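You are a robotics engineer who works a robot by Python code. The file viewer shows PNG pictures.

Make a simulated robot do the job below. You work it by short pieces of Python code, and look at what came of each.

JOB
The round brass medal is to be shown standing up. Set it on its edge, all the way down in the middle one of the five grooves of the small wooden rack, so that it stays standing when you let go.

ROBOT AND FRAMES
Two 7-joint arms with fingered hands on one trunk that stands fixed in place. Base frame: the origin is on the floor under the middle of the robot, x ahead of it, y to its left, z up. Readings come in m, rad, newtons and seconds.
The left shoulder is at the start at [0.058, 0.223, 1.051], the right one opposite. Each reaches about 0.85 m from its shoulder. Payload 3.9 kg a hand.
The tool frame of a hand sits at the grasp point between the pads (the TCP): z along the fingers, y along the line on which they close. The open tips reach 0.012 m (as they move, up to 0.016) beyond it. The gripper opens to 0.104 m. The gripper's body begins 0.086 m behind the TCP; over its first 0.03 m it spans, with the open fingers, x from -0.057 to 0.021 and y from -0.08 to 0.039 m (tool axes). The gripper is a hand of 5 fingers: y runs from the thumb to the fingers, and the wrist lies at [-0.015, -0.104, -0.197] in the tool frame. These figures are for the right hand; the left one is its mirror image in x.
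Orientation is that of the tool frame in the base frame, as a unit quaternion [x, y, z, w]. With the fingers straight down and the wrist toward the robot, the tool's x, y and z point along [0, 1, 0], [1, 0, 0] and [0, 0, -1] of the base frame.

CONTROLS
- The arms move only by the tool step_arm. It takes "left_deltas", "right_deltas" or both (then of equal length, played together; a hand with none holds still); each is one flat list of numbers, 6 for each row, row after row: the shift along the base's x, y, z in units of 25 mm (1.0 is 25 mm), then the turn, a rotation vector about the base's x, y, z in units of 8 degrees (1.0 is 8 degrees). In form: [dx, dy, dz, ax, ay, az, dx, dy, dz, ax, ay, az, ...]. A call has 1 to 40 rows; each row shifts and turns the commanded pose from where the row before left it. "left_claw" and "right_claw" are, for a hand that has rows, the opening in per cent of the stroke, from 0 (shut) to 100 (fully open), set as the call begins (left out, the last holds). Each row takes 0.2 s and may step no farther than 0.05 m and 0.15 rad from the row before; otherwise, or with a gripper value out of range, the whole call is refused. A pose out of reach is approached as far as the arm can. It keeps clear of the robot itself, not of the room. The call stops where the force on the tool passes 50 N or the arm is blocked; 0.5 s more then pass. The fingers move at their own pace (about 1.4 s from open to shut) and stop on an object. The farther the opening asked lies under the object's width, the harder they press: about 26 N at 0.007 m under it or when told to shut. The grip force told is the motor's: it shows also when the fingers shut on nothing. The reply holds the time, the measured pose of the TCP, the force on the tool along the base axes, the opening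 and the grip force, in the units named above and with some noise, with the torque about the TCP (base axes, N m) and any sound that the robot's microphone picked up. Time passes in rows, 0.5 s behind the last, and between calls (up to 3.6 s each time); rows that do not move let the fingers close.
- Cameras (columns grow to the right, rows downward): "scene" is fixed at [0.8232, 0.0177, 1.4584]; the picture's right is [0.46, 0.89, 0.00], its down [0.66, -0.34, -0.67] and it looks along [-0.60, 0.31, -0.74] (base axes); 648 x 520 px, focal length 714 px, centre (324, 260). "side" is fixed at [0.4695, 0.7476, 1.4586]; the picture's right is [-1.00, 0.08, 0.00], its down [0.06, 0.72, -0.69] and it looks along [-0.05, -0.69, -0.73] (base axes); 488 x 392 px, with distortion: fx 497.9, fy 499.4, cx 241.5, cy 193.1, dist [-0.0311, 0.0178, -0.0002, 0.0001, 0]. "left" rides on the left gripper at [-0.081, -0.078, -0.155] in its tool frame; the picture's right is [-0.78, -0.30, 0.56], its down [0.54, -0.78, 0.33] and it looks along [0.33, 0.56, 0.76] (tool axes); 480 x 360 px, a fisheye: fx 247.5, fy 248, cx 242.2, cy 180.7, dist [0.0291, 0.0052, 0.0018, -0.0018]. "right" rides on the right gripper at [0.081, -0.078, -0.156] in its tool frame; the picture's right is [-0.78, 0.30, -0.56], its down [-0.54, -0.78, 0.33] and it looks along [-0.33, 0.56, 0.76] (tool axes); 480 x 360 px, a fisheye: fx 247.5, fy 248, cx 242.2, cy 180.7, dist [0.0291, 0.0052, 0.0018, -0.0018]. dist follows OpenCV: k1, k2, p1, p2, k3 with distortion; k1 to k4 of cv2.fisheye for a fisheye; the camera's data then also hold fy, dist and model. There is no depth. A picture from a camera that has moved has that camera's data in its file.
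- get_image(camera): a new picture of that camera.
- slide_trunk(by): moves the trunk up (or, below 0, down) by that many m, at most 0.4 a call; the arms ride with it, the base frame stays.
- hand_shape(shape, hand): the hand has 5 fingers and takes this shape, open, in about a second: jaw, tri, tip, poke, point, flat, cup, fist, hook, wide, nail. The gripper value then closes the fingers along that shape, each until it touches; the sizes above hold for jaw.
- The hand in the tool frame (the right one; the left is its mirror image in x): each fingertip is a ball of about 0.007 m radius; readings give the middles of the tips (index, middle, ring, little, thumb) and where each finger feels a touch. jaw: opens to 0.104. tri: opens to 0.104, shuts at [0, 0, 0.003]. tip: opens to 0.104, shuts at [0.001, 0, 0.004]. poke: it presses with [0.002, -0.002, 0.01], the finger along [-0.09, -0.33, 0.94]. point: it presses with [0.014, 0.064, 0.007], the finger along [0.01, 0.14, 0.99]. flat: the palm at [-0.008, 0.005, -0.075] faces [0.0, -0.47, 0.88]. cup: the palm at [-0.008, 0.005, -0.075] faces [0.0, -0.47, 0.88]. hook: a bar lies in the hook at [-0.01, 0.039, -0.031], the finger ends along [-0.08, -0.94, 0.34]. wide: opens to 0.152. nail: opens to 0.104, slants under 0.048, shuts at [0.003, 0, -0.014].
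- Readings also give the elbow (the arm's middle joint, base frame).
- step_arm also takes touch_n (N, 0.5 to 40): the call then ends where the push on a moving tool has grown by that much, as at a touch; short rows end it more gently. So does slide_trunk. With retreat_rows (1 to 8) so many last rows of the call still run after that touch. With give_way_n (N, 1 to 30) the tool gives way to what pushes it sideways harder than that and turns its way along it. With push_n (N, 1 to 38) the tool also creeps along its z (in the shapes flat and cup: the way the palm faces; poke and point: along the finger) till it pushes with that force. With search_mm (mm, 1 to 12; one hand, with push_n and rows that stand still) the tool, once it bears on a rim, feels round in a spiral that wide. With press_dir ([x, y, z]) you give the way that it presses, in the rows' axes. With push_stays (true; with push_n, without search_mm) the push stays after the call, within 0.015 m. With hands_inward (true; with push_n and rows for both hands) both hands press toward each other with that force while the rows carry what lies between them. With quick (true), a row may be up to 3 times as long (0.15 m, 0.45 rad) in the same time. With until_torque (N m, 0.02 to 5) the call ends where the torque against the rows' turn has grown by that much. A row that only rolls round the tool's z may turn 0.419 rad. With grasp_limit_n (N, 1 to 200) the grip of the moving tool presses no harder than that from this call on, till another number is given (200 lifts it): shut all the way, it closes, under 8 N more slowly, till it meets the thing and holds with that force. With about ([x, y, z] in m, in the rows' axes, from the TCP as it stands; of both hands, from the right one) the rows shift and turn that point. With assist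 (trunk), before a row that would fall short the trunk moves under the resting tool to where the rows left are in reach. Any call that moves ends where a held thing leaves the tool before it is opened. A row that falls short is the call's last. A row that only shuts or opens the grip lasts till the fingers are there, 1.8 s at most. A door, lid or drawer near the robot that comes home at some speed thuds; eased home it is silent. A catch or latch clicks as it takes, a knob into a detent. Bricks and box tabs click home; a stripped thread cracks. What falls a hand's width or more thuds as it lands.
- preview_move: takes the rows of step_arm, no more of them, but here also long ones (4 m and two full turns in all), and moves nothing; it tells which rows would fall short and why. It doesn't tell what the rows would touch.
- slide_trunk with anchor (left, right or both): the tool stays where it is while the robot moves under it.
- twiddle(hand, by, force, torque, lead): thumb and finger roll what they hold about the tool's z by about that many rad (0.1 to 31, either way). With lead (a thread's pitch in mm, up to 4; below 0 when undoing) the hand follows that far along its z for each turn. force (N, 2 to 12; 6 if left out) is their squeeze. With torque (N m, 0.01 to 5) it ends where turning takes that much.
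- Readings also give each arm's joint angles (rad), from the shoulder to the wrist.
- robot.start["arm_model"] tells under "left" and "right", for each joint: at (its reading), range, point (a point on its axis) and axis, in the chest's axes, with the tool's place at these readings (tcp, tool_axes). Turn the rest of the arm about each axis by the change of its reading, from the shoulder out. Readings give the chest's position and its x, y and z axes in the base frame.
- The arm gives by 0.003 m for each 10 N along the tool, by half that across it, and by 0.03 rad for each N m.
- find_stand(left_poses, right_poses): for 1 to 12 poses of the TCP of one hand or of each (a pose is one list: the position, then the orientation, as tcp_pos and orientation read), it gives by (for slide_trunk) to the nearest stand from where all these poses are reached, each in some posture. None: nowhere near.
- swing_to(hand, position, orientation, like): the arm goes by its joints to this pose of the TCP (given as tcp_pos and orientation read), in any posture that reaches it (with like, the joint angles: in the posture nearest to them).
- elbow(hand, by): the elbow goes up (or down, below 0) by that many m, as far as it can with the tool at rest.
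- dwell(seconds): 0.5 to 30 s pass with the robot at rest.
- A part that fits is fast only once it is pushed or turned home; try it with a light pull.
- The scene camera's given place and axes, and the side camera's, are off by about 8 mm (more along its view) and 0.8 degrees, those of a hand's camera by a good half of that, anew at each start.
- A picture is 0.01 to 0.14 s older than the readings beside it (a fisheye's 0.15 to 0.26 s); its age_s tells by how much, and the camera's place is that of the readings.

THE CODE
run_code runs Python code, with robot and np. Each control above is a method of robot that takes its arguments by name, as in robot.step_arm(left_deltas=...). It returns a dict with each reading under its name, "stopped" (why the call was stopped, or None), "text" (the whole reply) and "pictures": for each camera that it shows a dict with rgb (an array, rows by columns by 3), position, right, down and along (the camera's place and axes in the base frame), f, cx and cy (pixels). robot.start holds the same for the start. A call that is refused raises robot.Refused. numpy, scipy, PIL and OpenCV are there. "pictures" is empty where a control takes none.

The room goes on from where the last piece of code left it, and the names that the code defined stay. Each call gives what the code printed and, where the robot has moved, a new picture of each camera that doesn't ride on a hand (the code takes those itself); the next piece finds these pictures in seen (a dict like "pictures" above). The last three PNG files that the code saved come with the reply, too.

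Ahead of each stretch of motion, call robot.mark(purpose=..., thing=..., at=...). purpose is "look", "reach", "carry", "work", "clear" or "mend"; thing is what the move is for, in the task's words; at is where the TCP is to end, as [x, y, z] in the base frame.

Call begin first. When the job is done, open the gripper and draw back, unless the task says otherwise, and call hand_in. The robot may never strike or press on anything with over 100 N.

Request:
begin()

```text
The code runs in /workdir/runs/start0.
t: 0.0
left_tcp_pos: [0.3442, 0.4976, 1.0206]
left_orientation: [0.707, 0.707, -0.002, 0.0]
left_wrist_force: [-0.2, 0.0, 0.3]
left_torque: [0.03, 0.0, 0.01]
left_gripper_width: 0.1038
left_finger_force: 0.1
left_shape: jaw
left_fingertips: [[-0.0068, 0.0584, 0.0032], [0.0111, 0.0593, 0.0036], [0.0283, 0.0598, 0.0], [0.0431, 0.0571, -0.0191], [-0.0002, -0.0592, 0.0017]]
left_joint angles: [0.054, 1.299, 1.016, 1.981, 1.48, -1.866, 0.182]
left_elbow: [0.0601, 0.541, 0.9765]
right_tcp_pos: [0.438, 0.0066, 1.0169]
right_orientation: [0.708, 0.706, -0.001, 0.0]
right_wrist_force: [0.4, 0.0, 0.1]
right_torque: [0.0, 0.01, -0.03]
right_gripper_width: 0.1034
right_finger_force: 0.1
right_shape: jaw
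right_fingertips: [[0.0053, 0.0584, 0.0028], [-0.0105, 0.0589, 0.0042], [-0.0282, 0.0592, -0.0003], [-0.0436, 0.0571, -0.0192], [-0.0003, -0.058, 0.0017]]
right_joint angles: [2.016, 0.304, -1.299, 1.963, -1.845, 1.84, -1.566]
right_elbow: [0.3612, -0.3022, 1.1442]
trunk travel left (down, up): [-0.175, 0.216]
chest position: [0.0187, 0.0013, 1.0576]
chest axes: [[0.9859, -0.0002, -0.1675], [-0.0002, 1.0, -0.0021], [0.1675, 0.0021, 0.9859]]
at 0 s; pictures: scene, side
```

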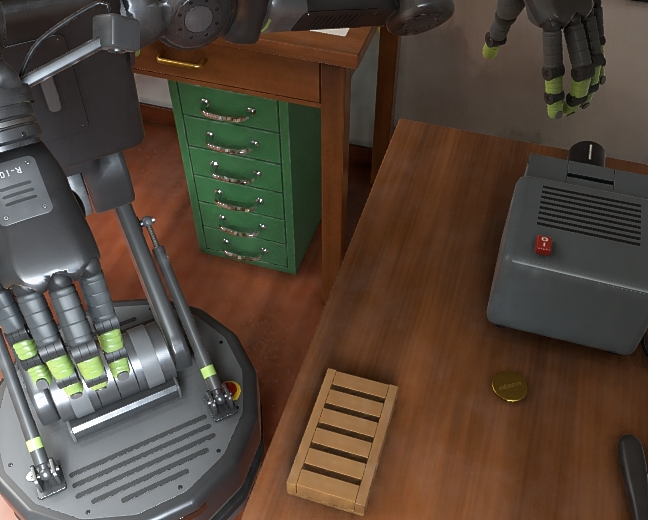

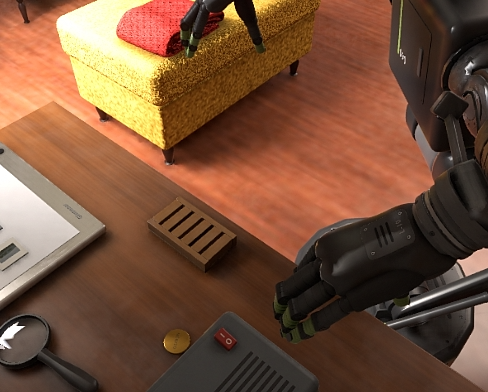

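```python
import numpy as np, cv2
from PIL import Image
print(robot.start.keys())
for k,v in robot.start['pictures'].items():
    print(k,{a:(b if a!='rgb' else b.shape) for a,b in v.items()})
print(robot.start['arm_model'])
P=robot.start['pictures']
def crop(p,box,s,name):
    im=Image.fromarray(p['rgb'] if isinstance(p,dict) else p).crop(box)
    im=im.resize((im.width*s,im.height*s),Image.BICUBIC); im.save(name)
crop(P['scene'],(270,340,560,520),4,'a.png')
crop(P['side'],(120,180,280,380),5,'b.png')
```

```text
dict_keys(['stopped', 'text', 't', 'left_tcp_pos', 'left_orientation', 'left_wrist_force', 'left_torque', 'left_gripper_width', 'left_finger_force', 'left_shape', 'left_fingertips', 'left_joint angles', 'left_elbow', 'right_tcp_pos', 'right_orientation', 'right_wrist_force', 'right_torque', 'right_gripper_width', 'right_finger_force', 'right_shape', 'right_fingertips', 'right_joint angles', 'right_elbow', 'trunk travel left (down, up)', 'chest position', 'chest axes', 'pictures', 'arm_model'])
scene {'position': array([0.8232, 0.0177, 1.4584]), 'right': array([0.4605, 0.8876, 0.    ]), 'down': array([ 0.6579, -0.3414, -0.6713]), 'along': array([-0.5958,  0.3091, -0.7412]), 'f': 714.3, 'cx': 324.0, 'cy': 260.0, 'age_s': 0.016, 'rgb': (520, 648, 3)}
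right {'position': array([0.3589, 0.0887, 1.1741]), 'right': array([ 0.2958, -0.7751,  0.5583]), 'down': array([-0.7759, -0.5359, -0.3328]), 'along': array([ 0.5571, -0.3348, -0.7599]), 'f': 247.5, 'cx': 242.2, 'cy': 180.7, 'fy': 248.0, 'dist': array([ 0.0291,  0.0052,  0.0018, -0.0018]), 'model': 'fisheye', 'age_s': 0.222, 'rgb': (360, 480, 3)}
left {'position': array([0.266 , 0.4155, 1.177 ]), 'right': array([-0.2963, -0.777 , -0.5555]), 'down': array([-0.777 ,  0.5343, -0.3329]), 'along': array([ 0.5554,  0.333 , -0.762 ]), 'f': 247.5, 'cx': 242.2, 'cy': 180.7, 'fy': 248.0, 'dist': array([ 0.0291,  0.0052,  0.0018, -0.0018]), 'model': 'fisheye', 'age_s': 0.166, 'rgb': (360, 480, 3)}
side {'position': array([0.4695, 0.7476, 1.4586]), 'right': array([-0.9968,  0.0796,  0.    ]), 'down': array([ 0.0578,  0.7235, -0.6879]), 'along': array([-0.0547, -0.6857, -0.7258]), 'f': 497.9, 'cx': 241.5, 'cy': 193.1, 'fy': 499.4, 'dist': array([-0.0311,  0.0178, -0.0002,  0.0001,  0.    ]), 'model': 'radial', 'age_s': 0.027, 'rgb': (392, 488, 3)}
{'left': {'at': [0.05445, 1.29783, 1.01613, 1.98147, 1.47917, -1.86576, 0.18204], 'range': [[-1.15192, 2.96706], [-0.40143, 2.56563], [-2.56563, 2.56563], [0.03491, 2.51327], [-2.86234, 2.86234], [-2.00713, 2.00713], [-3.00197, 3.00197]], 'point': [[0.0389, 0.1513, 0.0008], [0.0389, 0.2209, 0.001], [0.0403, 0.3156, -0.0253], [0.0532, 0.5411, -0.0696], [0.0994, 0.5435, 0.0177], [0.1888, 0.5073, 0.1993], [0.2288, 0.5075, 0.1616]], 'axis': [[0.0003, -1.0, -0.0021], [0.9985, 0.0002, 0.0554], [-0.0146, -0.9635, 0.2672], [0.8769, -0.1407, -0.4596], [-0.4347, 0.1759, -0.8832], [-0.1241, -0.9831, -0.1348], [-0.7271, -0.0023, 0.6866]], 'slides': [False, False, False, False, False, False, False], 'tcp': [0.3248, 0.4929, 0.0223], 'tool_axes': [[-0.0003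, 1.0, 0.0031], [0.9859, -0.0003, 0.1675], [0.1675, 0.0031, -0.9859]]}, 'right': {'at': [2.01673, 0.30386, -1.29887, 1.96419, -1.84394, 1.83958, -1.56591], 'range': [[-1.15192, 2.96706], [-0.40143, 2.56563], [-2.56563, 2.56563], [0.03491, 2.51327], [-2.86234, 2.86234], [-2.00713, 2.00713], [-3.00197, 3.00197]], 'point': [[0.039, -0.1557, 0.0002], [0.039, -0.2252, 0.0], [0.1236, -0.2547, 0.0405], [0.3238, -0.3051, 0.1423], [0.3217, -0.2104, 0.1704], [0.2812, -0.0123, 0.208], [0.3212, -0.0121, 0.1702]], 'axis': [[0.0003, -1.0, -0.0021], [0.4321, 0.002, -0.9018], [0.8606, -0.2998, 0.4117], [-0.4886, -0.2582, 0.8334], [-0.1972, 0.9632, 0.1828], [-0.6866, -0.0026, -0.7271], [0.7271, 0.0034, -0.6866]], 'slides': [False, False, False, False, False, False, False], 'tcp': [0.4172, 0.0035, 0.0311], 'tool_axes': [[-0.0009, 1.0, 0.004], [0.9859, 0.0002, 0.1675], [0.1675, 0.0041, -0.9859]]}}
at 0 s; pictures: a.png, b.png
```

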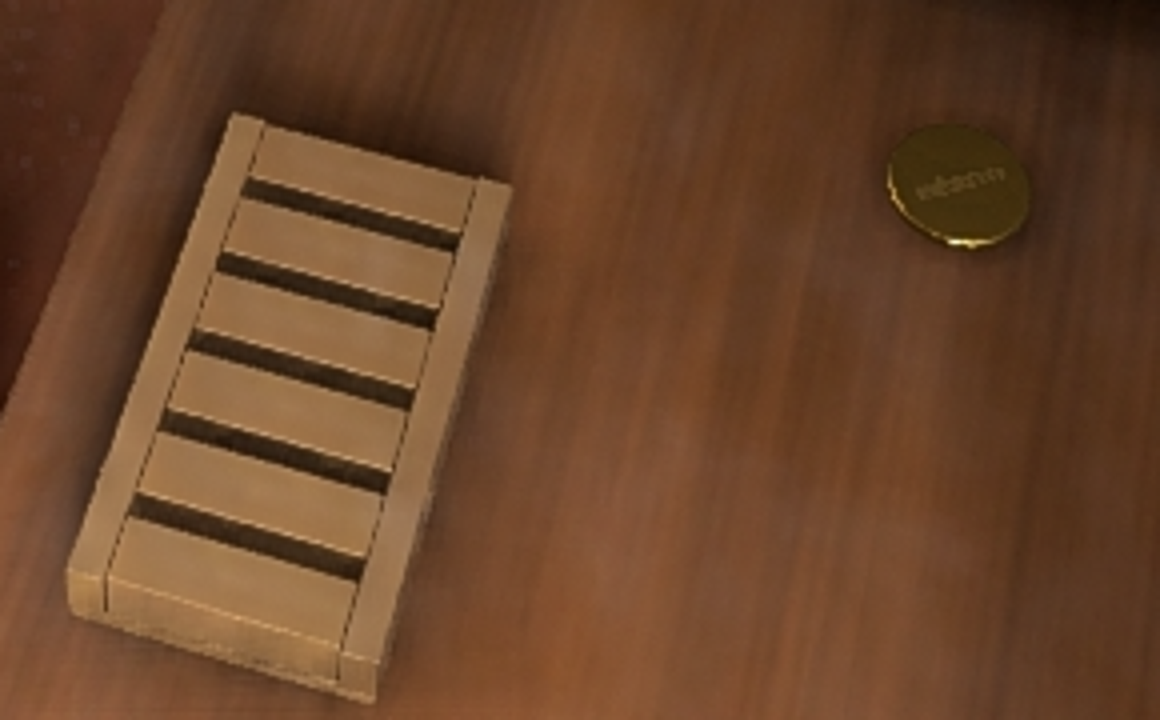

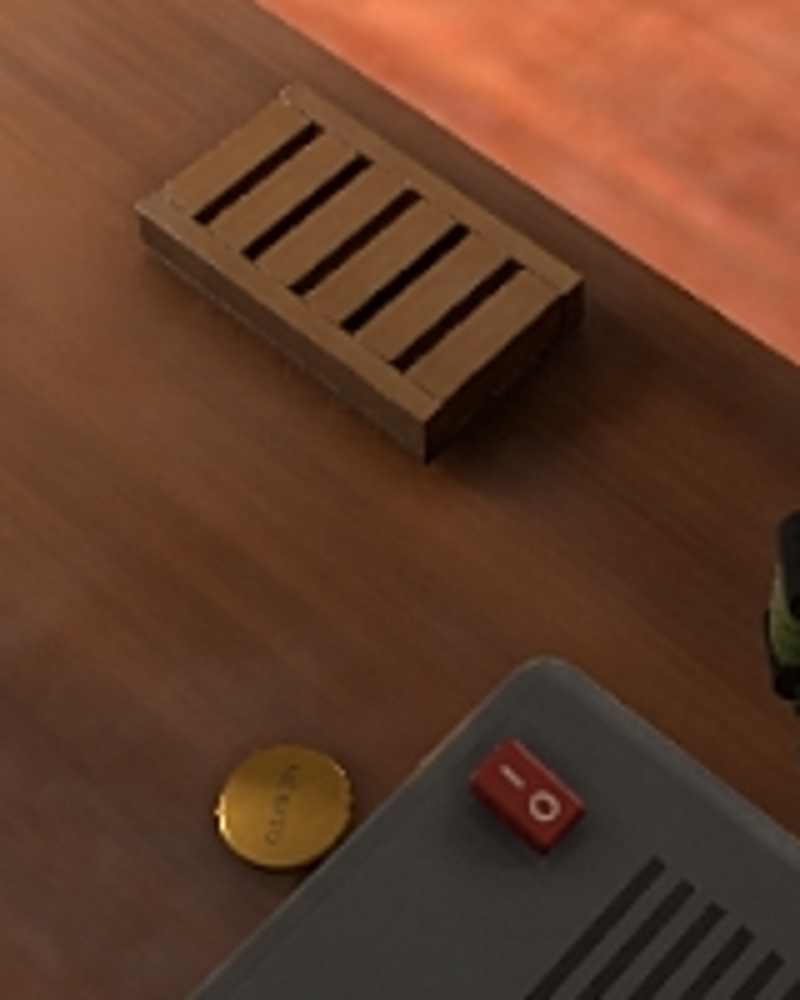

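```python
def ray(p,uv):
    uv=np.array(uv,float).reshape(-1,1,2)
    K=np.array([[p['f'],0,p['cx']],[0,p.get('fy',p['f']),p['cy']],[0,0,1]])
    m=p.get('model')
    if m=='fisheye': n=cv2.fisheye.undistortPoints(uv,K,np.array(p['dist'],float))
    elif m=='radial': n=cv2.undistortPoints(uv,K,np.array(p['dist'],float))
    else: n=cv2.undistortPoints(uv,K,None)
    n=n.reshape(-1,2)
    d=n[:,:1]*p['right']+n[:,1:]*p['down']+p['along']
    d/=np.linalg.norm(d,axis=1,keepdims=True)
    return d if len(d)>1 else d[0]
def proj(p,X):
    X=np.array(X,float).reshape(-1,3)-p['position']
    C=np.stack([X@p['right'],X@p['down'],X@p['along']],1)
    K=np.array([[p['f'],0,p['cx']],[0,p.get('fy',p['f']),p['cy']],[0,0,1]])
    m=p.get('model')
    if m=='fisheye': u=cv2.fisheye.projectPoints(C.reshape(-1,1,3),np.zeros(3),np.zeros(3),K,np.array(p['dist'],float))[0]
    else: u=cv2.projectPoints(C,np.zeros(3),np.zeros(3),K,np.array(p['dist'],float) if m else None)[0]
    return u.reshape(-1,2)
def tri(obs):
    A=np.zeros((3,3));b=np.zeros(3)
    for p,uv in obs:
        d=ray(p,uv);M=np.eye(3)-np.outer(d,d);A+=M;b+=M@p['position']
    X=np.linalg.solve(A,b)
    return X,[round(float(np.linalg.norm(np.cross(X-p['position'],ray(p,uv)))),4) for p,uv in obs]
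def onz(p,uv,z):
    d=ray(p,uv); 
    if d.ndim==1: return p['position']+d*(z-p['position'][2])/d[2]
    return p['position']+d*((z-p['position'][2])/d[:,2])[:,None]
sc=lambda x,y:(270+x/4-.5,340+y/4-.5)
sd=lambda x,y:(120+x/5-.5,180+y/5-.5)
np.set_printoptions(precision=4,suppress=True)
pairs={'medal':((958,183),(285,805)),'c1':((233,113),(583,279)),'c2':((512,186),(428,422)),'c3':((378,660),(137,208)),'c4':((68,571),(288,84))}
for k,(a,b) in pairs.items(): print(k,tri([(P['scene'],sc(*a)),(P['side'],sd(*b))]))
for c in ['left','right']:
    crop(P[c],(0,0,480,360),2,c+'.png')
```

```text
medal (array([0.5377, 0.396 , 0.7801]), [0.0003, 0.0003])
c1 (array([0.4369, 0.2225, 0.8002]), [0.0002, 0.0002])
c2 (array([0.4914, 0.2777, 0.8007]), [0.001, 0.001])
c3 (array([0.5891, 0.1809, 0.8018]), [0.001, 0.001])
c4 (array([0.5365, 0.1258, 0.802 ]), [0.0002, 0.0002])
at 0 s; pictures: left.png, right.png
```

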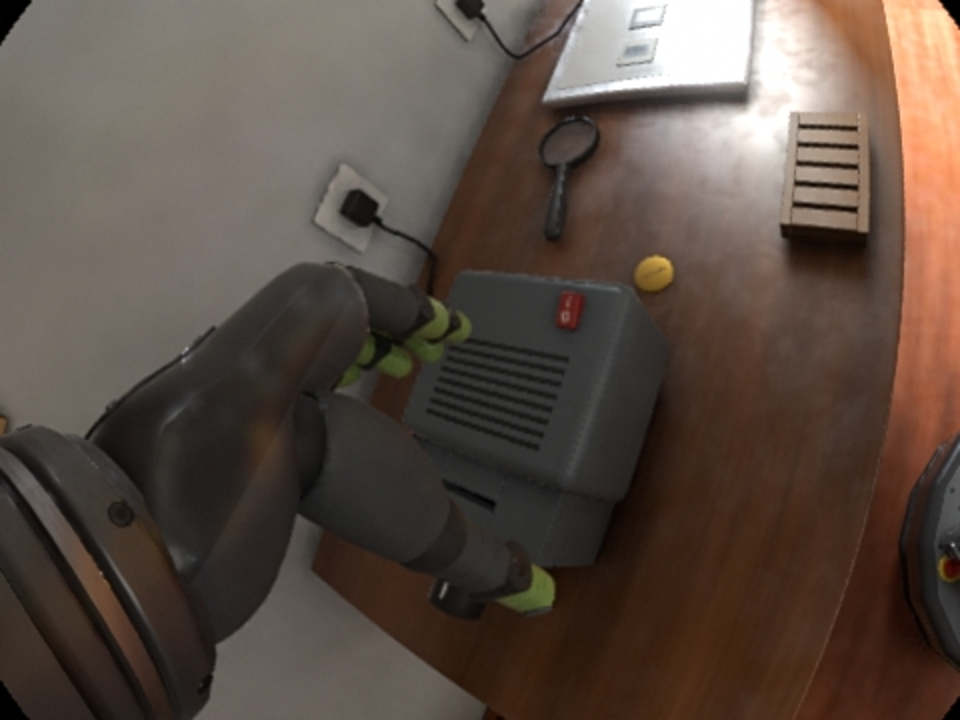

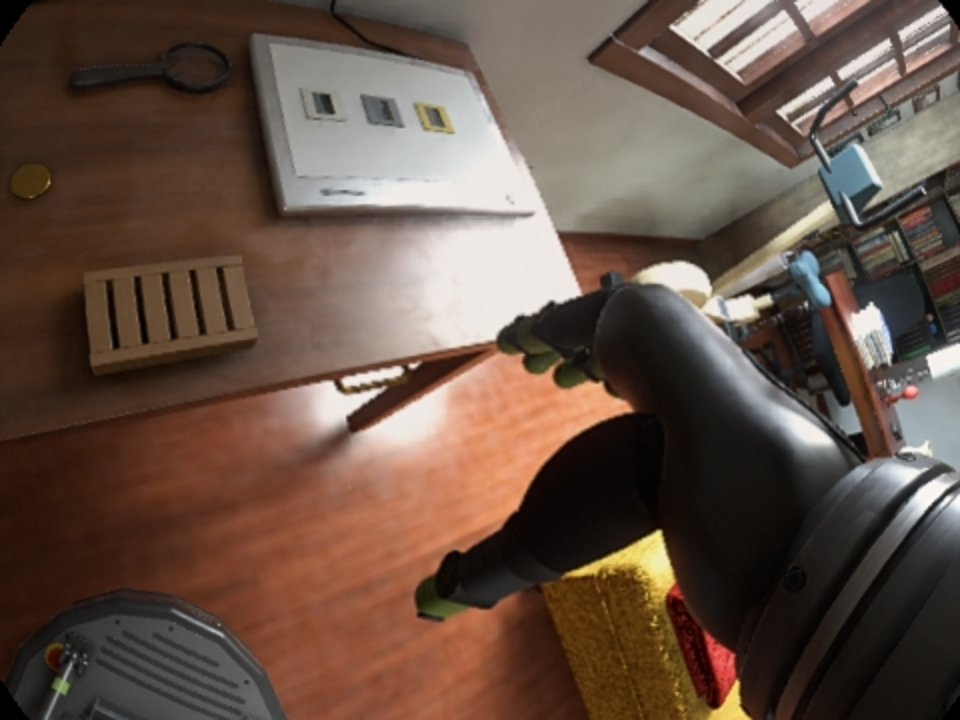

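```python
def avg(cam,n=6):
    ps=[robot.get_image(camera=cam) for i in range(n)]
    ps=[p['pictures'][cam] for p in ps]
    q=dict(ps[-1]); q['f32']=np.mean([p['rgb'].astype(np.float32) for p in ps],0)
    q['rgb']=np.clip(q['f32']+.5,0,255).astype(np.uint8)
    for k in ['position','right','down','along']: q[k]=np.mean([p[k] for p in ps],0)
    return q
A0={c:avg(c) for c in ['scene','side','left','right']}
def zoom(p,box,s,name=None,gamma=1.0,pts=None,lines=None):
    x0,y0,x1,y1=box
    im=p['f32'] if 'f32' in p else p['rgb'].astype(np.float32)
    M=np.array([[s,0,-x0*s],[0,s,-y0*s]],float)
    o=cv2.warpAffine(im,M,((x1-x0)*s,(y1-y0)*s),flags=cv2.INTER_CUBIC)
    o=(np.clip(o/255,0,1)**gamma*255).astype(np.uint8).copy()
    if pts is not None:
        for u in pts: cv2.circle(o,(int(round((u[0]-x0)*s)),int(round((u[1]-y0)*s))),2,(0,255,255),-1)
    if lines is not None:
        for L in lines:
            cv2.polylines(o,[np.round((np.array(L)-[x0,y0])*s*16).astype(np.int32)],False,(0,255,255),1,cv2.LINE_AA,4)
    if name: Image.fromarray(o).save(name)
    return o
a=zoom(A0['scene'],(484,361,534,411),12,gamma=.6)
b=zoom(A0['side'],(157,321,197,361),15,gamma=.6)
Image.fromarray(np.hstack([a,b])).save('a.png')
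zoom(A0['scene'],(280,360,405,520),7,'b.png',gamma=.7)
zoom(A0['side'],(140,190,245,280),10,'c.png',gamma=.6)
```

```text
at 0 s; pictures: a.png, b.png, c.png
```

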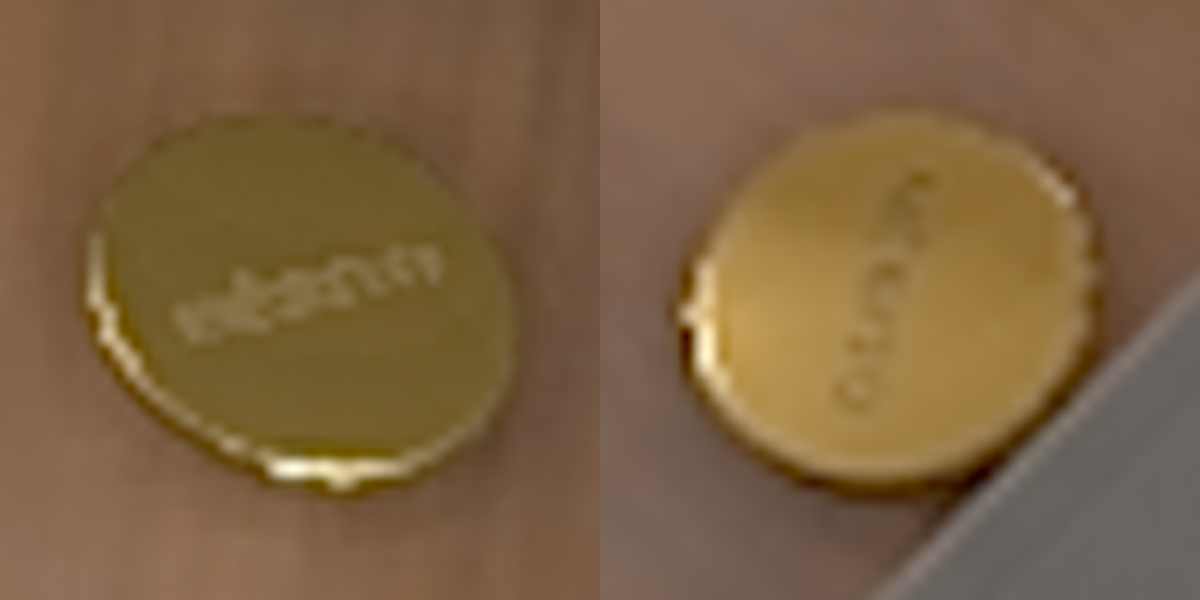

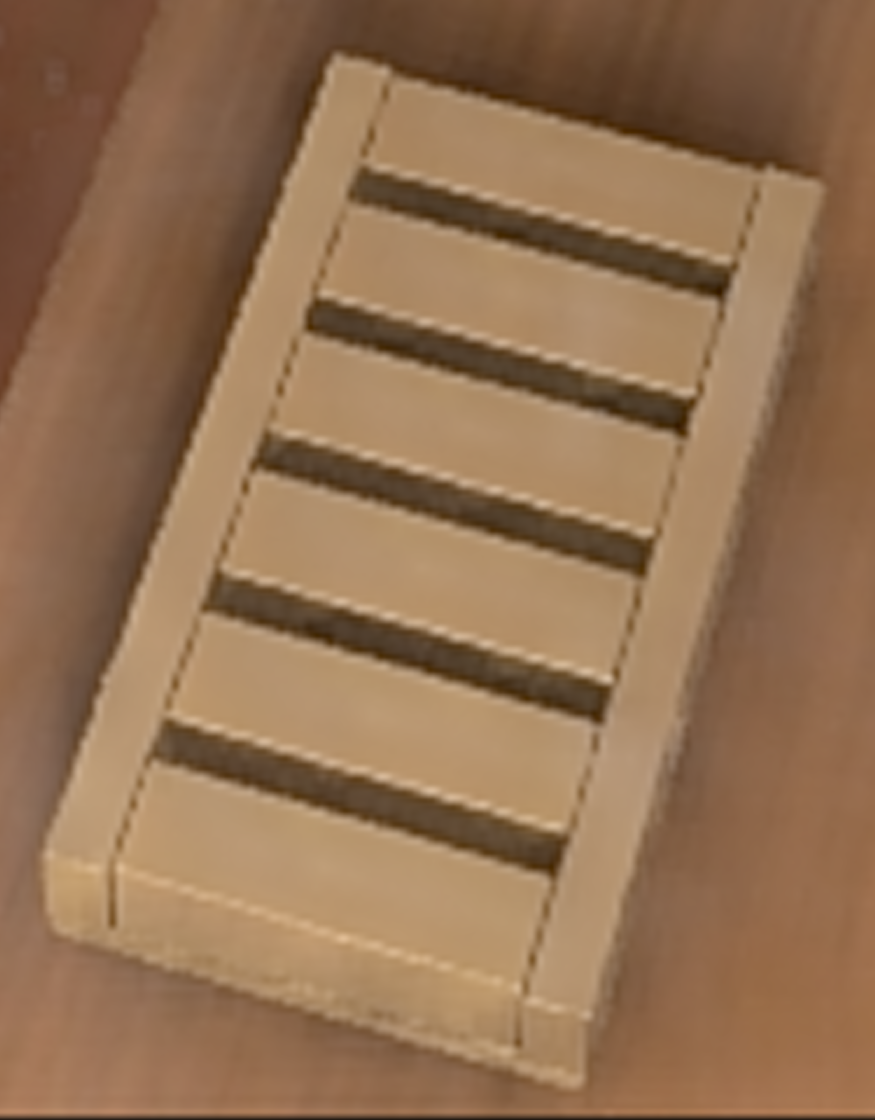

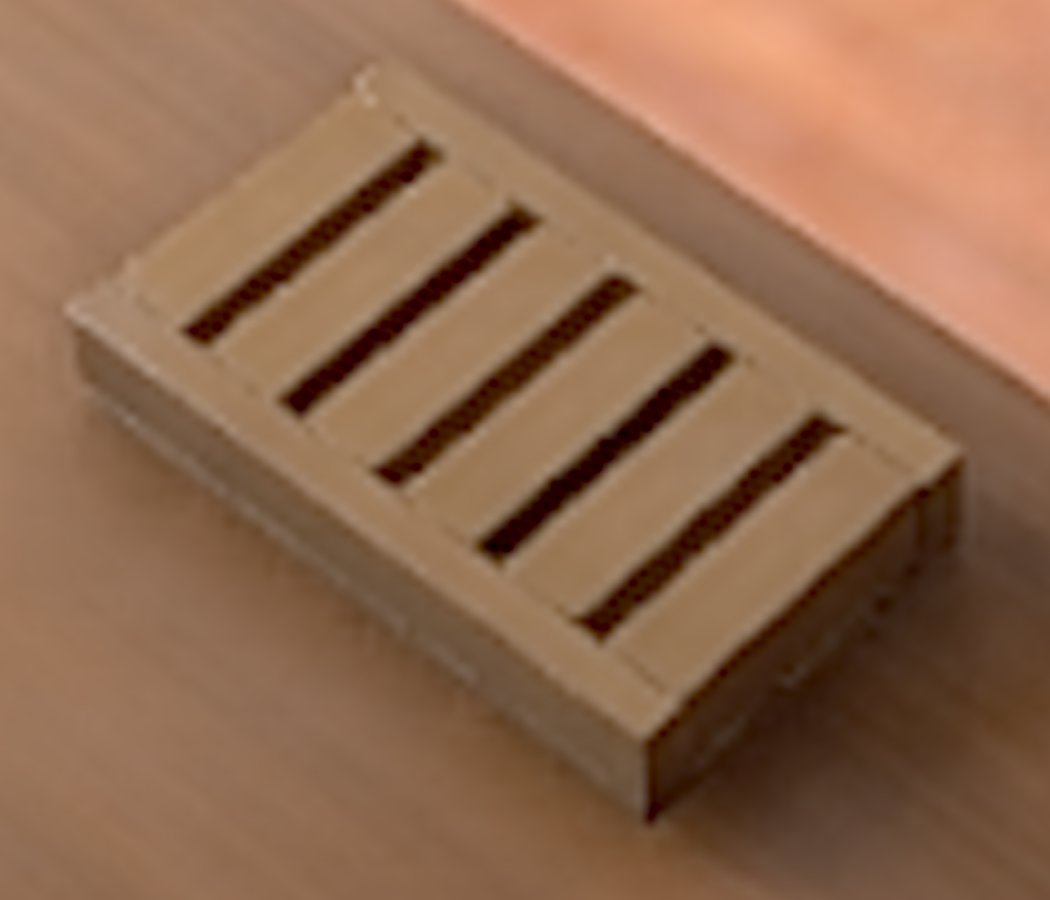

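```python
S=A0['scene'];D=A0['side']
fs=lambda x,y:(280+x/7,360+y/7)
fd=lambda x,y:(140+x/10,190+y/10)
zt=0.8012
gro=[((362,166),(737,268),(727,298),(350,197)),((316,296),(696,401),(686,435),(304,329)),((267,431),(655,541),(645,575),(255,465)),((217,572),(611,688),(602,724),(205,608)),((166,719),(566,840),(556,877),(153,757))]
g=np.array([.7,.714,0]);g/=np.linalg.norm(g);n=np.array([g[1],-g[0],0])
for q in gro:
    X=onz(S,[fs(*u) for u in q],zt); print(X.mean(0),'g',X@g,'n',X@n)
X=onz(S,[fs(*u) for u in [(333,52),(826,182),(591,1014),(44,857)]],zt);print(X,X@g,X@n)
# heights
def height(p,top,bot,z):
    T=onz(p,top,z); zs=np.linspace(z-.15,z,1501)
    e=np.linalg.norm(proj(p,[[T[0],T[1],k] for k in zs])-bot,axis=1); return z-zs[e.argmin()],e.min()
print(height(S,fs(591,1014),fs(582,1090),zt),height(S,fs(524,992),fs(518,1048),zt),height(S,fs(118,872),fs(112,926),zt),height(D,fd(650,738),fd(650,825),zt))
# medal
ms=lambda x,y:(484+x/12,361+y/12)
md=lambda x,y:(157+(x-600)/15,321+y/15)
def circ(X):
    A=np.c_[2*X[:,:2],np.ones(len(X))];s=np.linalg.lstsq(A,(X[:,:2]**2).sum(1),rcond=None)[0]
    r=np.sqrt(s[2]+s[0]**2+s[1]**2);return s[:2],r,np.linalg.norm(X[:,:2]-s[:2],axis=1)-r
print(circ(onz(S,[ms(*u) for u in [(270,115),(400,148),(490,230),(517,320),(480,415),(400,462),(320,468),(235,445),(120,355),(92,270),(115,190),(180,135)]],0.780)))
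print(circ(onz(D,[md(*u) for u in [(905,108),(1020,140),(1090,230),(1090,320),(1020,425),(890,475),(780,455),(705,370),(697,280),(740,190),(820,125)]],0.780)))
print(np.linalg.norm(onz(S,ms(330,468),.78)-onz(S,ms(325,497),.78)), ray(S,ms(330,468)))
print(np.linalg.norm(onz(D,md(890,475),.78)-onz(D,md(890,503),.78)), ray(D,md(890,475)))
a=zoom(A0['left'],(307,117,347,157),15,gamma=.7)
b=zoom(A0['right'],(0,71,40,111),15,gamma=.7)
Image.fromarray(np.hstack([a,b])).save('a.png')
zoom(A0['left'],(380,45,445,130),12,'b.png',gamma=.7)
zoom(A0['right'],(35,120,135,195),10,'c.png',gamma=.7)
```

```text
[0.4806 0.2355 0.8012] g [0.4751 0.5343 0.5341 0.4749] n [0.1752 0.1758 0.1813 0.181 ]
[0.4976 0.2186 0.8012] g [0.475  0.5339 0.5339 0.4749] n [0.199  0.1996 0.2054 0.2049]
[0.5144 0.2018 0.8012] g [0.4747 0.5338 0.5337 0.4747] n [0.2229 0.2234 0.2291 0.2287]
[0.5314 0.185  0.8012] g [0.4746 0.5335 0.5337 0.4747] n [0.2467 0.2475 0.2532 0.2526]
[0.5483 0.1682 0.8012] g [0.4747 0.5333 0.5334 0.4747] n [0.2704 0.2713 0.2769 0.2764]
[[0.4373 0.2223 0.8012]
 [0.4929 0.2783 0.8012]
 [0.5903 0.1816 0.8012]
 [0.536  0.1255 0.8012]] [0.4649 0.5438 0.543  0.4649] [0.1566 0.1571 0.2944 0.2949]
(np.float64(0.0252), np.float64(0.17782182949390524)) (np.float64(0.018299999999999983), np.float64(0.23070287576658222)) (np.float64(0.017000000000000015), np.float64(1.3261417410159035)) (np.float64(0.02410000000000001), np.float64(0.7641590110468555))
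(array([0.538 , 0.3966]), np.float64(0.019139129386965985), array([-0.0002,  0.0001,  0.0002,  0.0001, -0.    , -0.0001, -0.0001,
       -0.0002,  0.0003,  0.0002, -0.0001, -0.0002]))
(array([0.5372, 0.3954]), np.float64(0.01958683097622037), array([-0.0001, -0.0001,  0.0002,  0.0001, -0.0001, -0.0002,  0.0002,
        0.0001, -0.    , -0.0002,  0.0002]))
0.0031615542375112767 [-0.3288  0.4516 -0.8294]
0.0028621959183362353 [ 0.0896 -0.4385 -0.8942]
at 0 s; pictures: a.png, b.png, c.png
```

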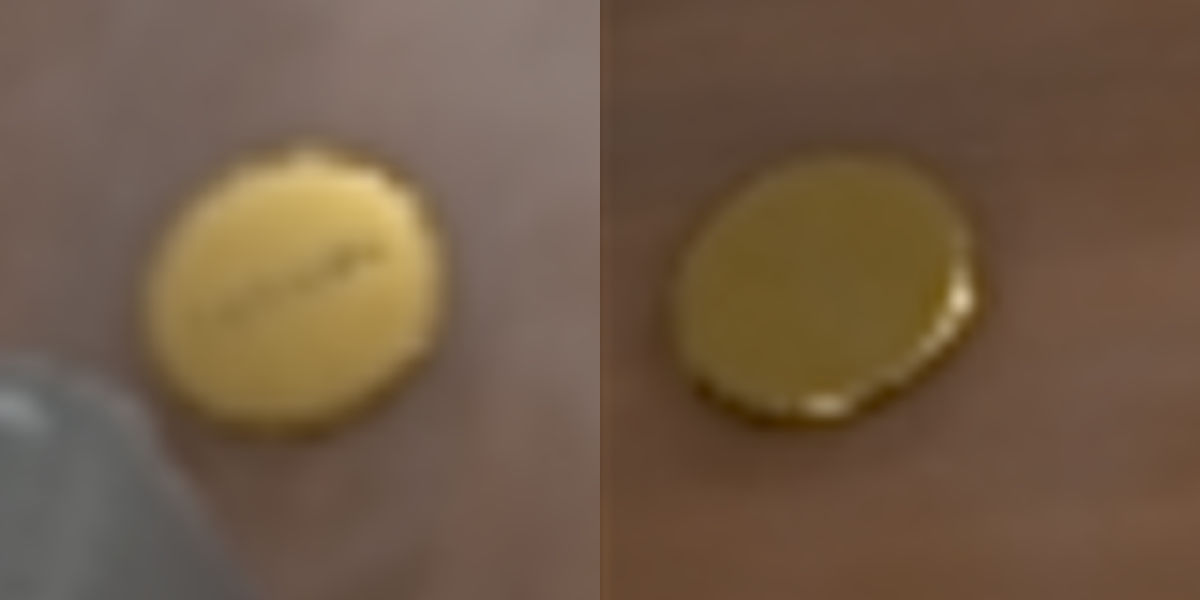

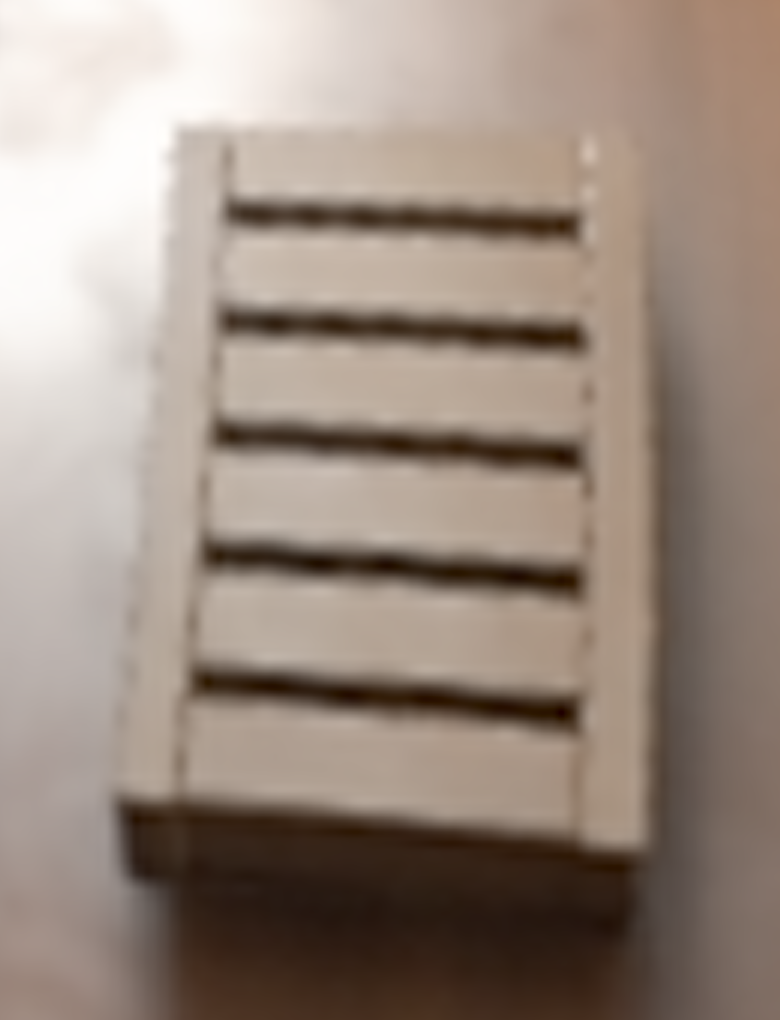

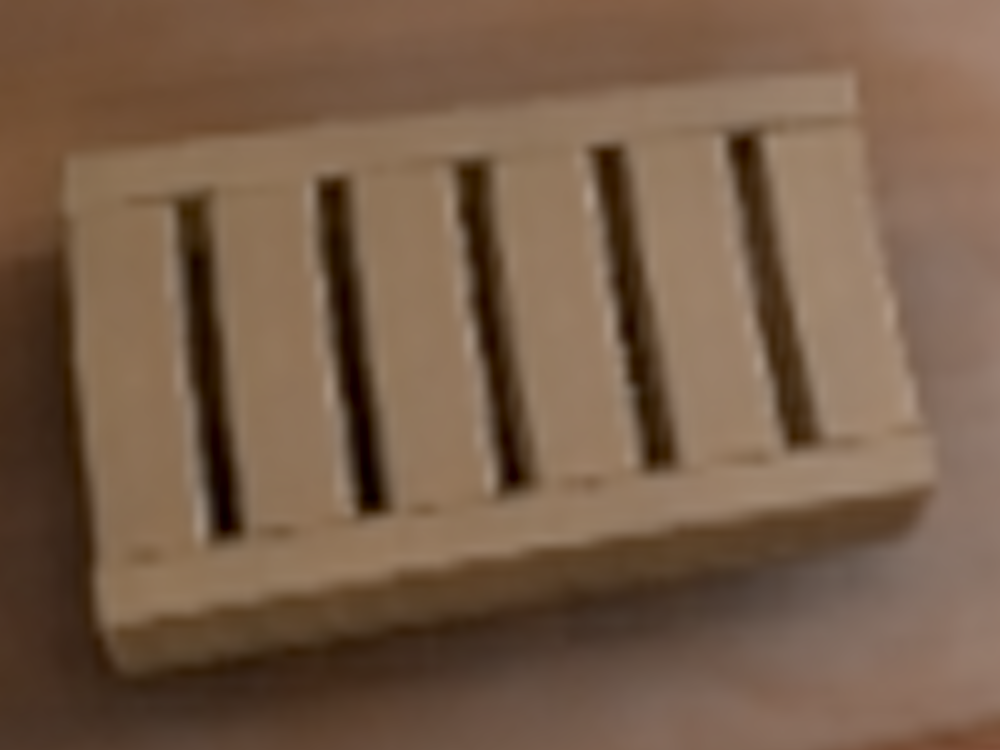

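```python
zoom(S,(440,0,648,370),3,'a.png',gamma=.7)
zoom(D,(250,180,488,392),5,'b.png',gamma=.6)
zoom(A0['left'],(170,110,350,330),5,'c.png',gamma=.7)
print('switch',tri([(S,(543,244)),(D,(226,339)),(A0['left'],(285,155))]))
zt0=0.777
for nm,u in dict(pc=(488,320),pc2=(630,354),e1=(402,119),e2=(243,519),mag=(628,436)).items():
    X=onz(S,u,zt0);print(nm,X,X@g,X@n)
```

```text
switch (array([0.4642, 0.464 , 0.9033]), [0.0032, 0.0019, 0.0035])
pc [0.4517 0.4314 0.777 ] 0.6242773245099758 0.020576243740182323
pc2 [0.567 0.547 0.777] 0.7875336843100589 0.021889470900837257
e1 [0.0671 0.5477 0.777 ] 0.4380772592799799 -0.33546377315276943
e2 [0.5398 0.0763 0.777 ] 0.4323919986077497 0.33206751052742306
mag [0.6445 0.4707 0.777 ] 0.7873454676706644 0.13071340452061816
at 0 s; pictures: a.png, b.png, c.png
```

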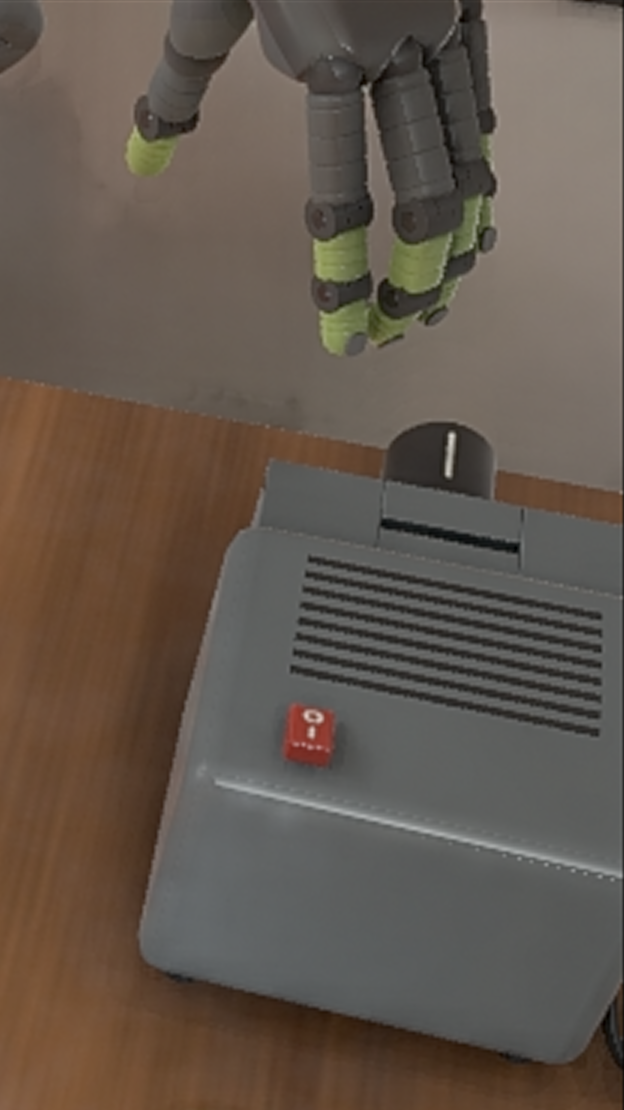

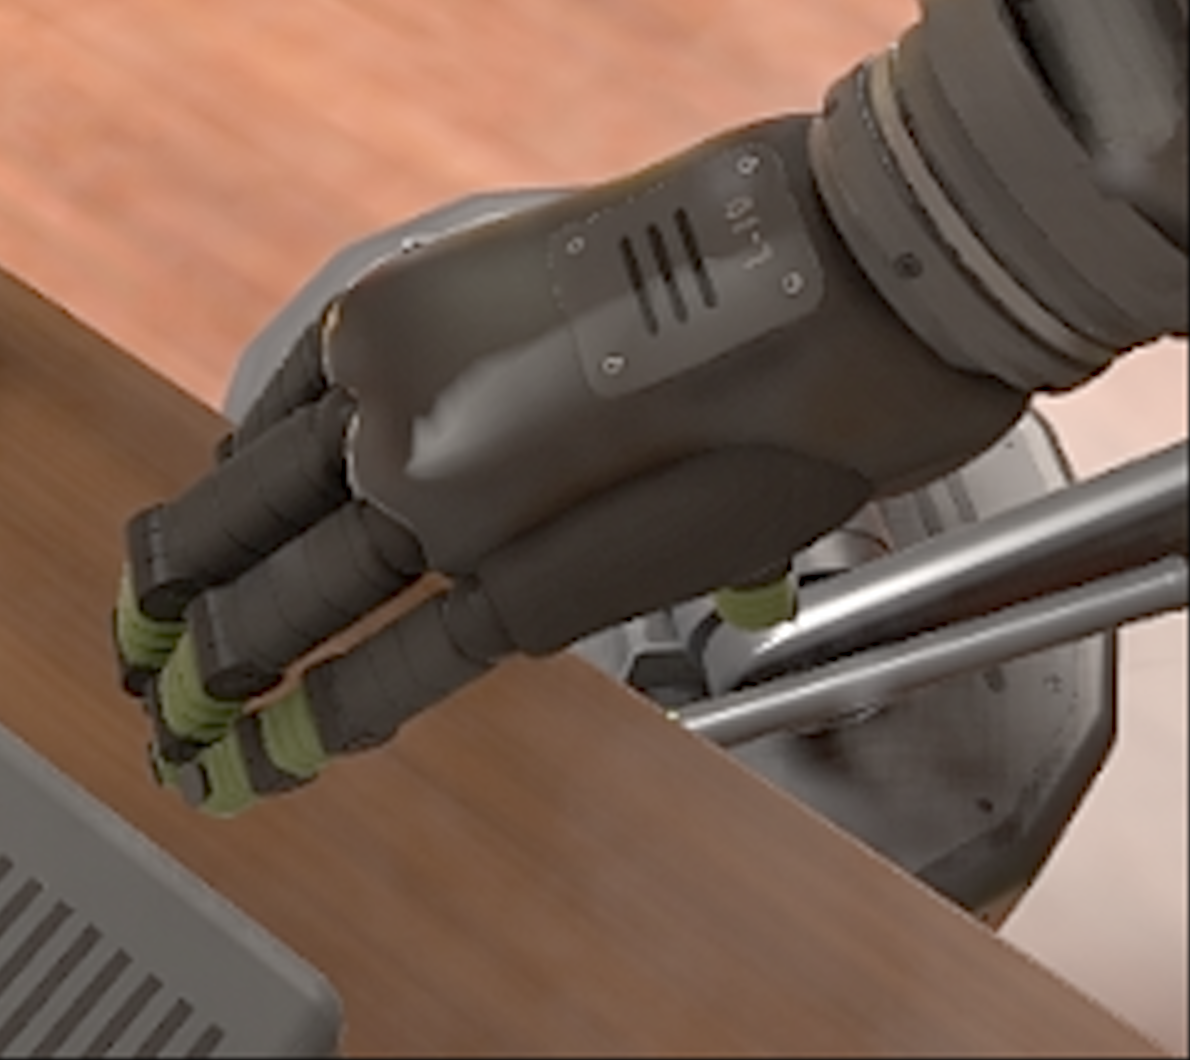

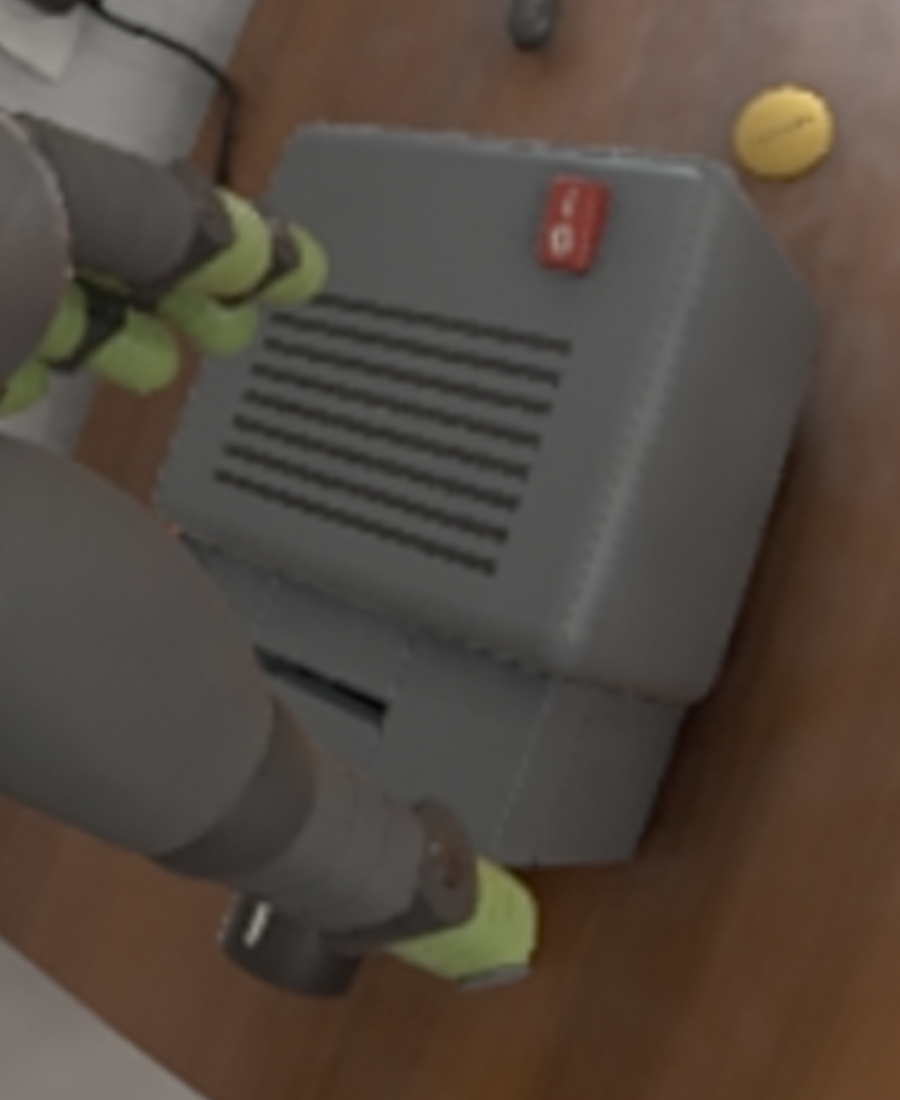

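```python
from scipy.spatial.transform import Rotation as Rot
def Rtool(psi,tilt):
    # psi: heading of tool y; tilt>0: index side (left hand: -x) down
    p=np.radians(psi);t=np.radians(tilt)
    y=np.array([np.cos(p),np.sin(p),0]);u=np.array([np.sin(p),-np.cos(p),0]);up=np.array([0,0,1.])
    z=-(np.cos(t)*up+np.sin(t)*u);x=np.cross(y,z)
    return np.stack([x,y,z],1)
def rows(p0,R0,p1,R1,N=None,ease=False):
    dp=np.array(p1)-np.array(p0);rv=Rot.from_matrix(R1@R0.T).as_rotvec()
    if N is None: N=int(max(1,np.ceil(np.linalg.norm(dp)/.03),np.ceil(np.linalg.norm(rv)/.11)))
    s=np.linspace(0,1,N+1)
    if ease: s=.5*s+.5*(3*s**2-2*s**3)
    return np.concatenate([np.r_[dp/.025,rv/np.radians(8)]*k for k in np.diff(s)]).tolist()
st=robot.start
p0=np.array(st['left_tcp_pos']);R0=Rot.from_quat(st['left_orientation']).as_matrix()
pm=np.array([.5377,.396,.786]);pr=np.array([.5144,.2018,.812])
for psi in [-15,0,15,30]:
    Rg=Rtool(psi,50);Rp=Rtool(45,-40)
    r=rows(p0,R0,pm+[0,0,.06],Rg,1)+rows(pm+[0,0,.06],Rg,pm,Rg,1)+rows(pm,Rg,pm+[0,0,.06],Rg,1)+rows(pm+[0,0,.06],Rg,pr+[0,0,.05],Rp,1)+rows(pr+[0,0,.05],Rp,pr,Rp,1)
    o=robot.preview_move(left_deltas=r);print(psi,o['text'])
    for nm,v in dict(cam=[-.081,-.078,-.155],wrist=[.015,-.104,-.197],thumb=[0,-.068,-.06]).items():
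        X=pm+Rg@v;print('  ',nm,X,'g %.3f n %.3f'%(X@g,X@n))
```

```text
-15 every row is in reach
left fingertips at the last pose, as now bent (base frame): [[0.559, 0.237, 0.816], [0.551, 0.246, 0.804], [0.541, 0.258, 0.796], [0.522, 0.273, 0.801], [0.473, 0.158, 0.813]]
   cam [0.4182 0.2512 0.8236] g 0.472 n 0.123
   wrist [0.4007 0.2865 0.9241] g 0.485 n 0.086
   thumb [0.4601 0.3692 0.8246] g 0.586 n 0.070
0 every row is in reach
left fingertips at the last pose, as now bent (base frame): [[0.559, 0.237, 0.816], [0.551, 0.246, 0.804], [0.541, 0.258, 0.796], [0.522, 0.273, 0.801], [0.473, 0.158, 0.813]]
   cam [0.4597 0.2252 0.8236] g 0.483 n 0.171
   wrist [0.4337 0.2547 0.9241] g 0.486 n 0.131
   thumb [0.4697 0.35   0.8246] g 0.579 n 0.090
15 every row is in reach
left fingertips at the last pose, as now bent (base frame): [[0.559, 0.237, 0.816], [0.551, 0.246, 0.804], [0.541, 0.258, 0.796], [0.522, 0.273, 0.801], [0.473, 0.158, 0.813]]
   cam [0.5066 0.2108 0.8236] g 0.505 n 0.214
   wrist [0.4738 0.2326 0.9241] g 0.498 n 0.175
   thumb [0.4839 0.334  0.8246] g 0.577 n 0.112
30 left hand would fall short: row 2 (row 2: joint 1, 2 at its end (1 is at the shoulder); short by 0.006 m and 0.0 rad; another posture of the arm reaches the last pose; with assist the robot looks for a place from which the rows are in reach)
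left fingertips at the last pose, as now bent (base frame): [[0.559, 0.237, 0.816], [0.551, 0.246, 0.804], [0.541, 0.258, 0.796], [0.522, 0.273, 0.801], [0.473, 0.158, 0.813]]
   cam [0.5556 0.2091 0.8236] g 0.538 n 0.250
   wrist [0.5183 0.2217 0.9241] g 0.521 n 0.215
   thumb [0.5018 0.3222 0.8246] g 0.581 n 0.133
at 0 s; pictures: scene, side
```

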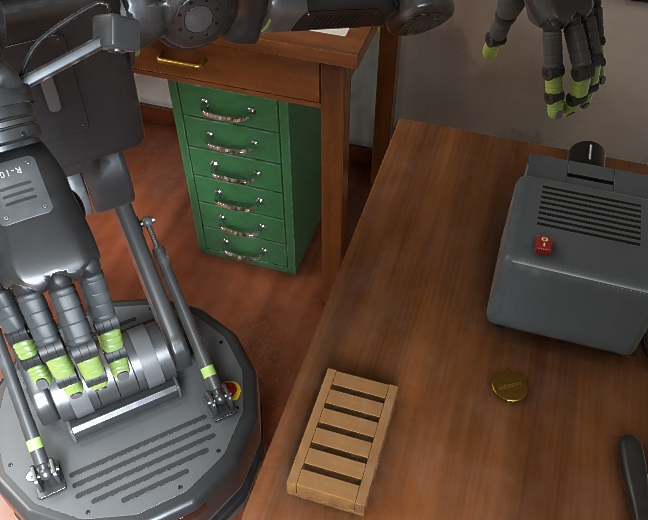

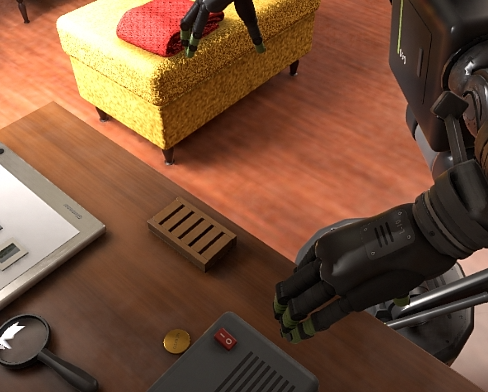

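```python
robot.mark(purpose="reach",thing="round brass medal",at=[.538,.394,.786])
o=robot.hand_shape(shape='tip',hand='left');print(o['text'])
L1=avg('left',3);S1=avg('scene',3);D1=avg('side',3)
zoom(L1,(0,0,480,360),2,'a.png',gamma=.7)
zoom(S1,(460,0,648,140),6,'b.png',gamma=.7)
zoom(D1,(250,180,488,392),5,'c.png',gamma=.6)
```

```text
t: 0.9
left_tcp_pos: [0.3439, 0.4976, 1.0207]
left_orientation: [0.707, 0.707, -0.002, 0.0]
left_wrist_force: [0.8, -1.3, 0.0]
left_torque: [-0.01, 0.02, 0.0]
left_gripper_width: 0.1034
left_finger_force: 0.1
left_shape: tip
left_fingertips: [[0.0002, 0.0579, 0.0029], [0.0088, -0.0039, -0.0418], [0.0254, -0.0081, -0.05], [0.0358, -0.0091, -0.0565], [-0.0002, -0.0592, 0.0017]]
left_joint angles: [0.054, 1.297, 1.018, 1.981, 1.48, -1.868, 0.183]
left_elbow: [0.0601, 0.541, 0.9765]
right_tcp_pos: [0.4376, 0.0066, 1.017]
right_orientation: [0.708, 0.706, -0.001, 0.001]
right_wrist_force: [1.0, -0.6, 0.9]
right_torque: [-0.02, -0.01, 0.04]
right_gripper_width: 0.1034
right_finger_force: 0.0
right_shape: jaw
right_fingertips: [[0.0053, 0.0584, 0.0028], [-0.0105, 0.0589, 0.0042], [-0.0282, 0.0592, -0.0003], [-0.0436, 0.0571, -0.0192], [-0.0003, -0.058, 0.0017]]
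right_joint angles: [2.018, 0.304, -1.299, 1.963, -1.843, 1.841, -1.566]
right_elbow: [0.3613, -0.3015, 1.1408]
trunk travel left (down, up): [-0.175, 0.216]
chest position: [0.0187, 0.0014, 1.0576]
chest axes: [[0.9859, -0.0004, -0.1674], [0.0, 1.0, -0.0021], [0.1674, 0.002, 0.9859]]
at 1 s; pictures: scene, side, a.png, b.png, c.png
```

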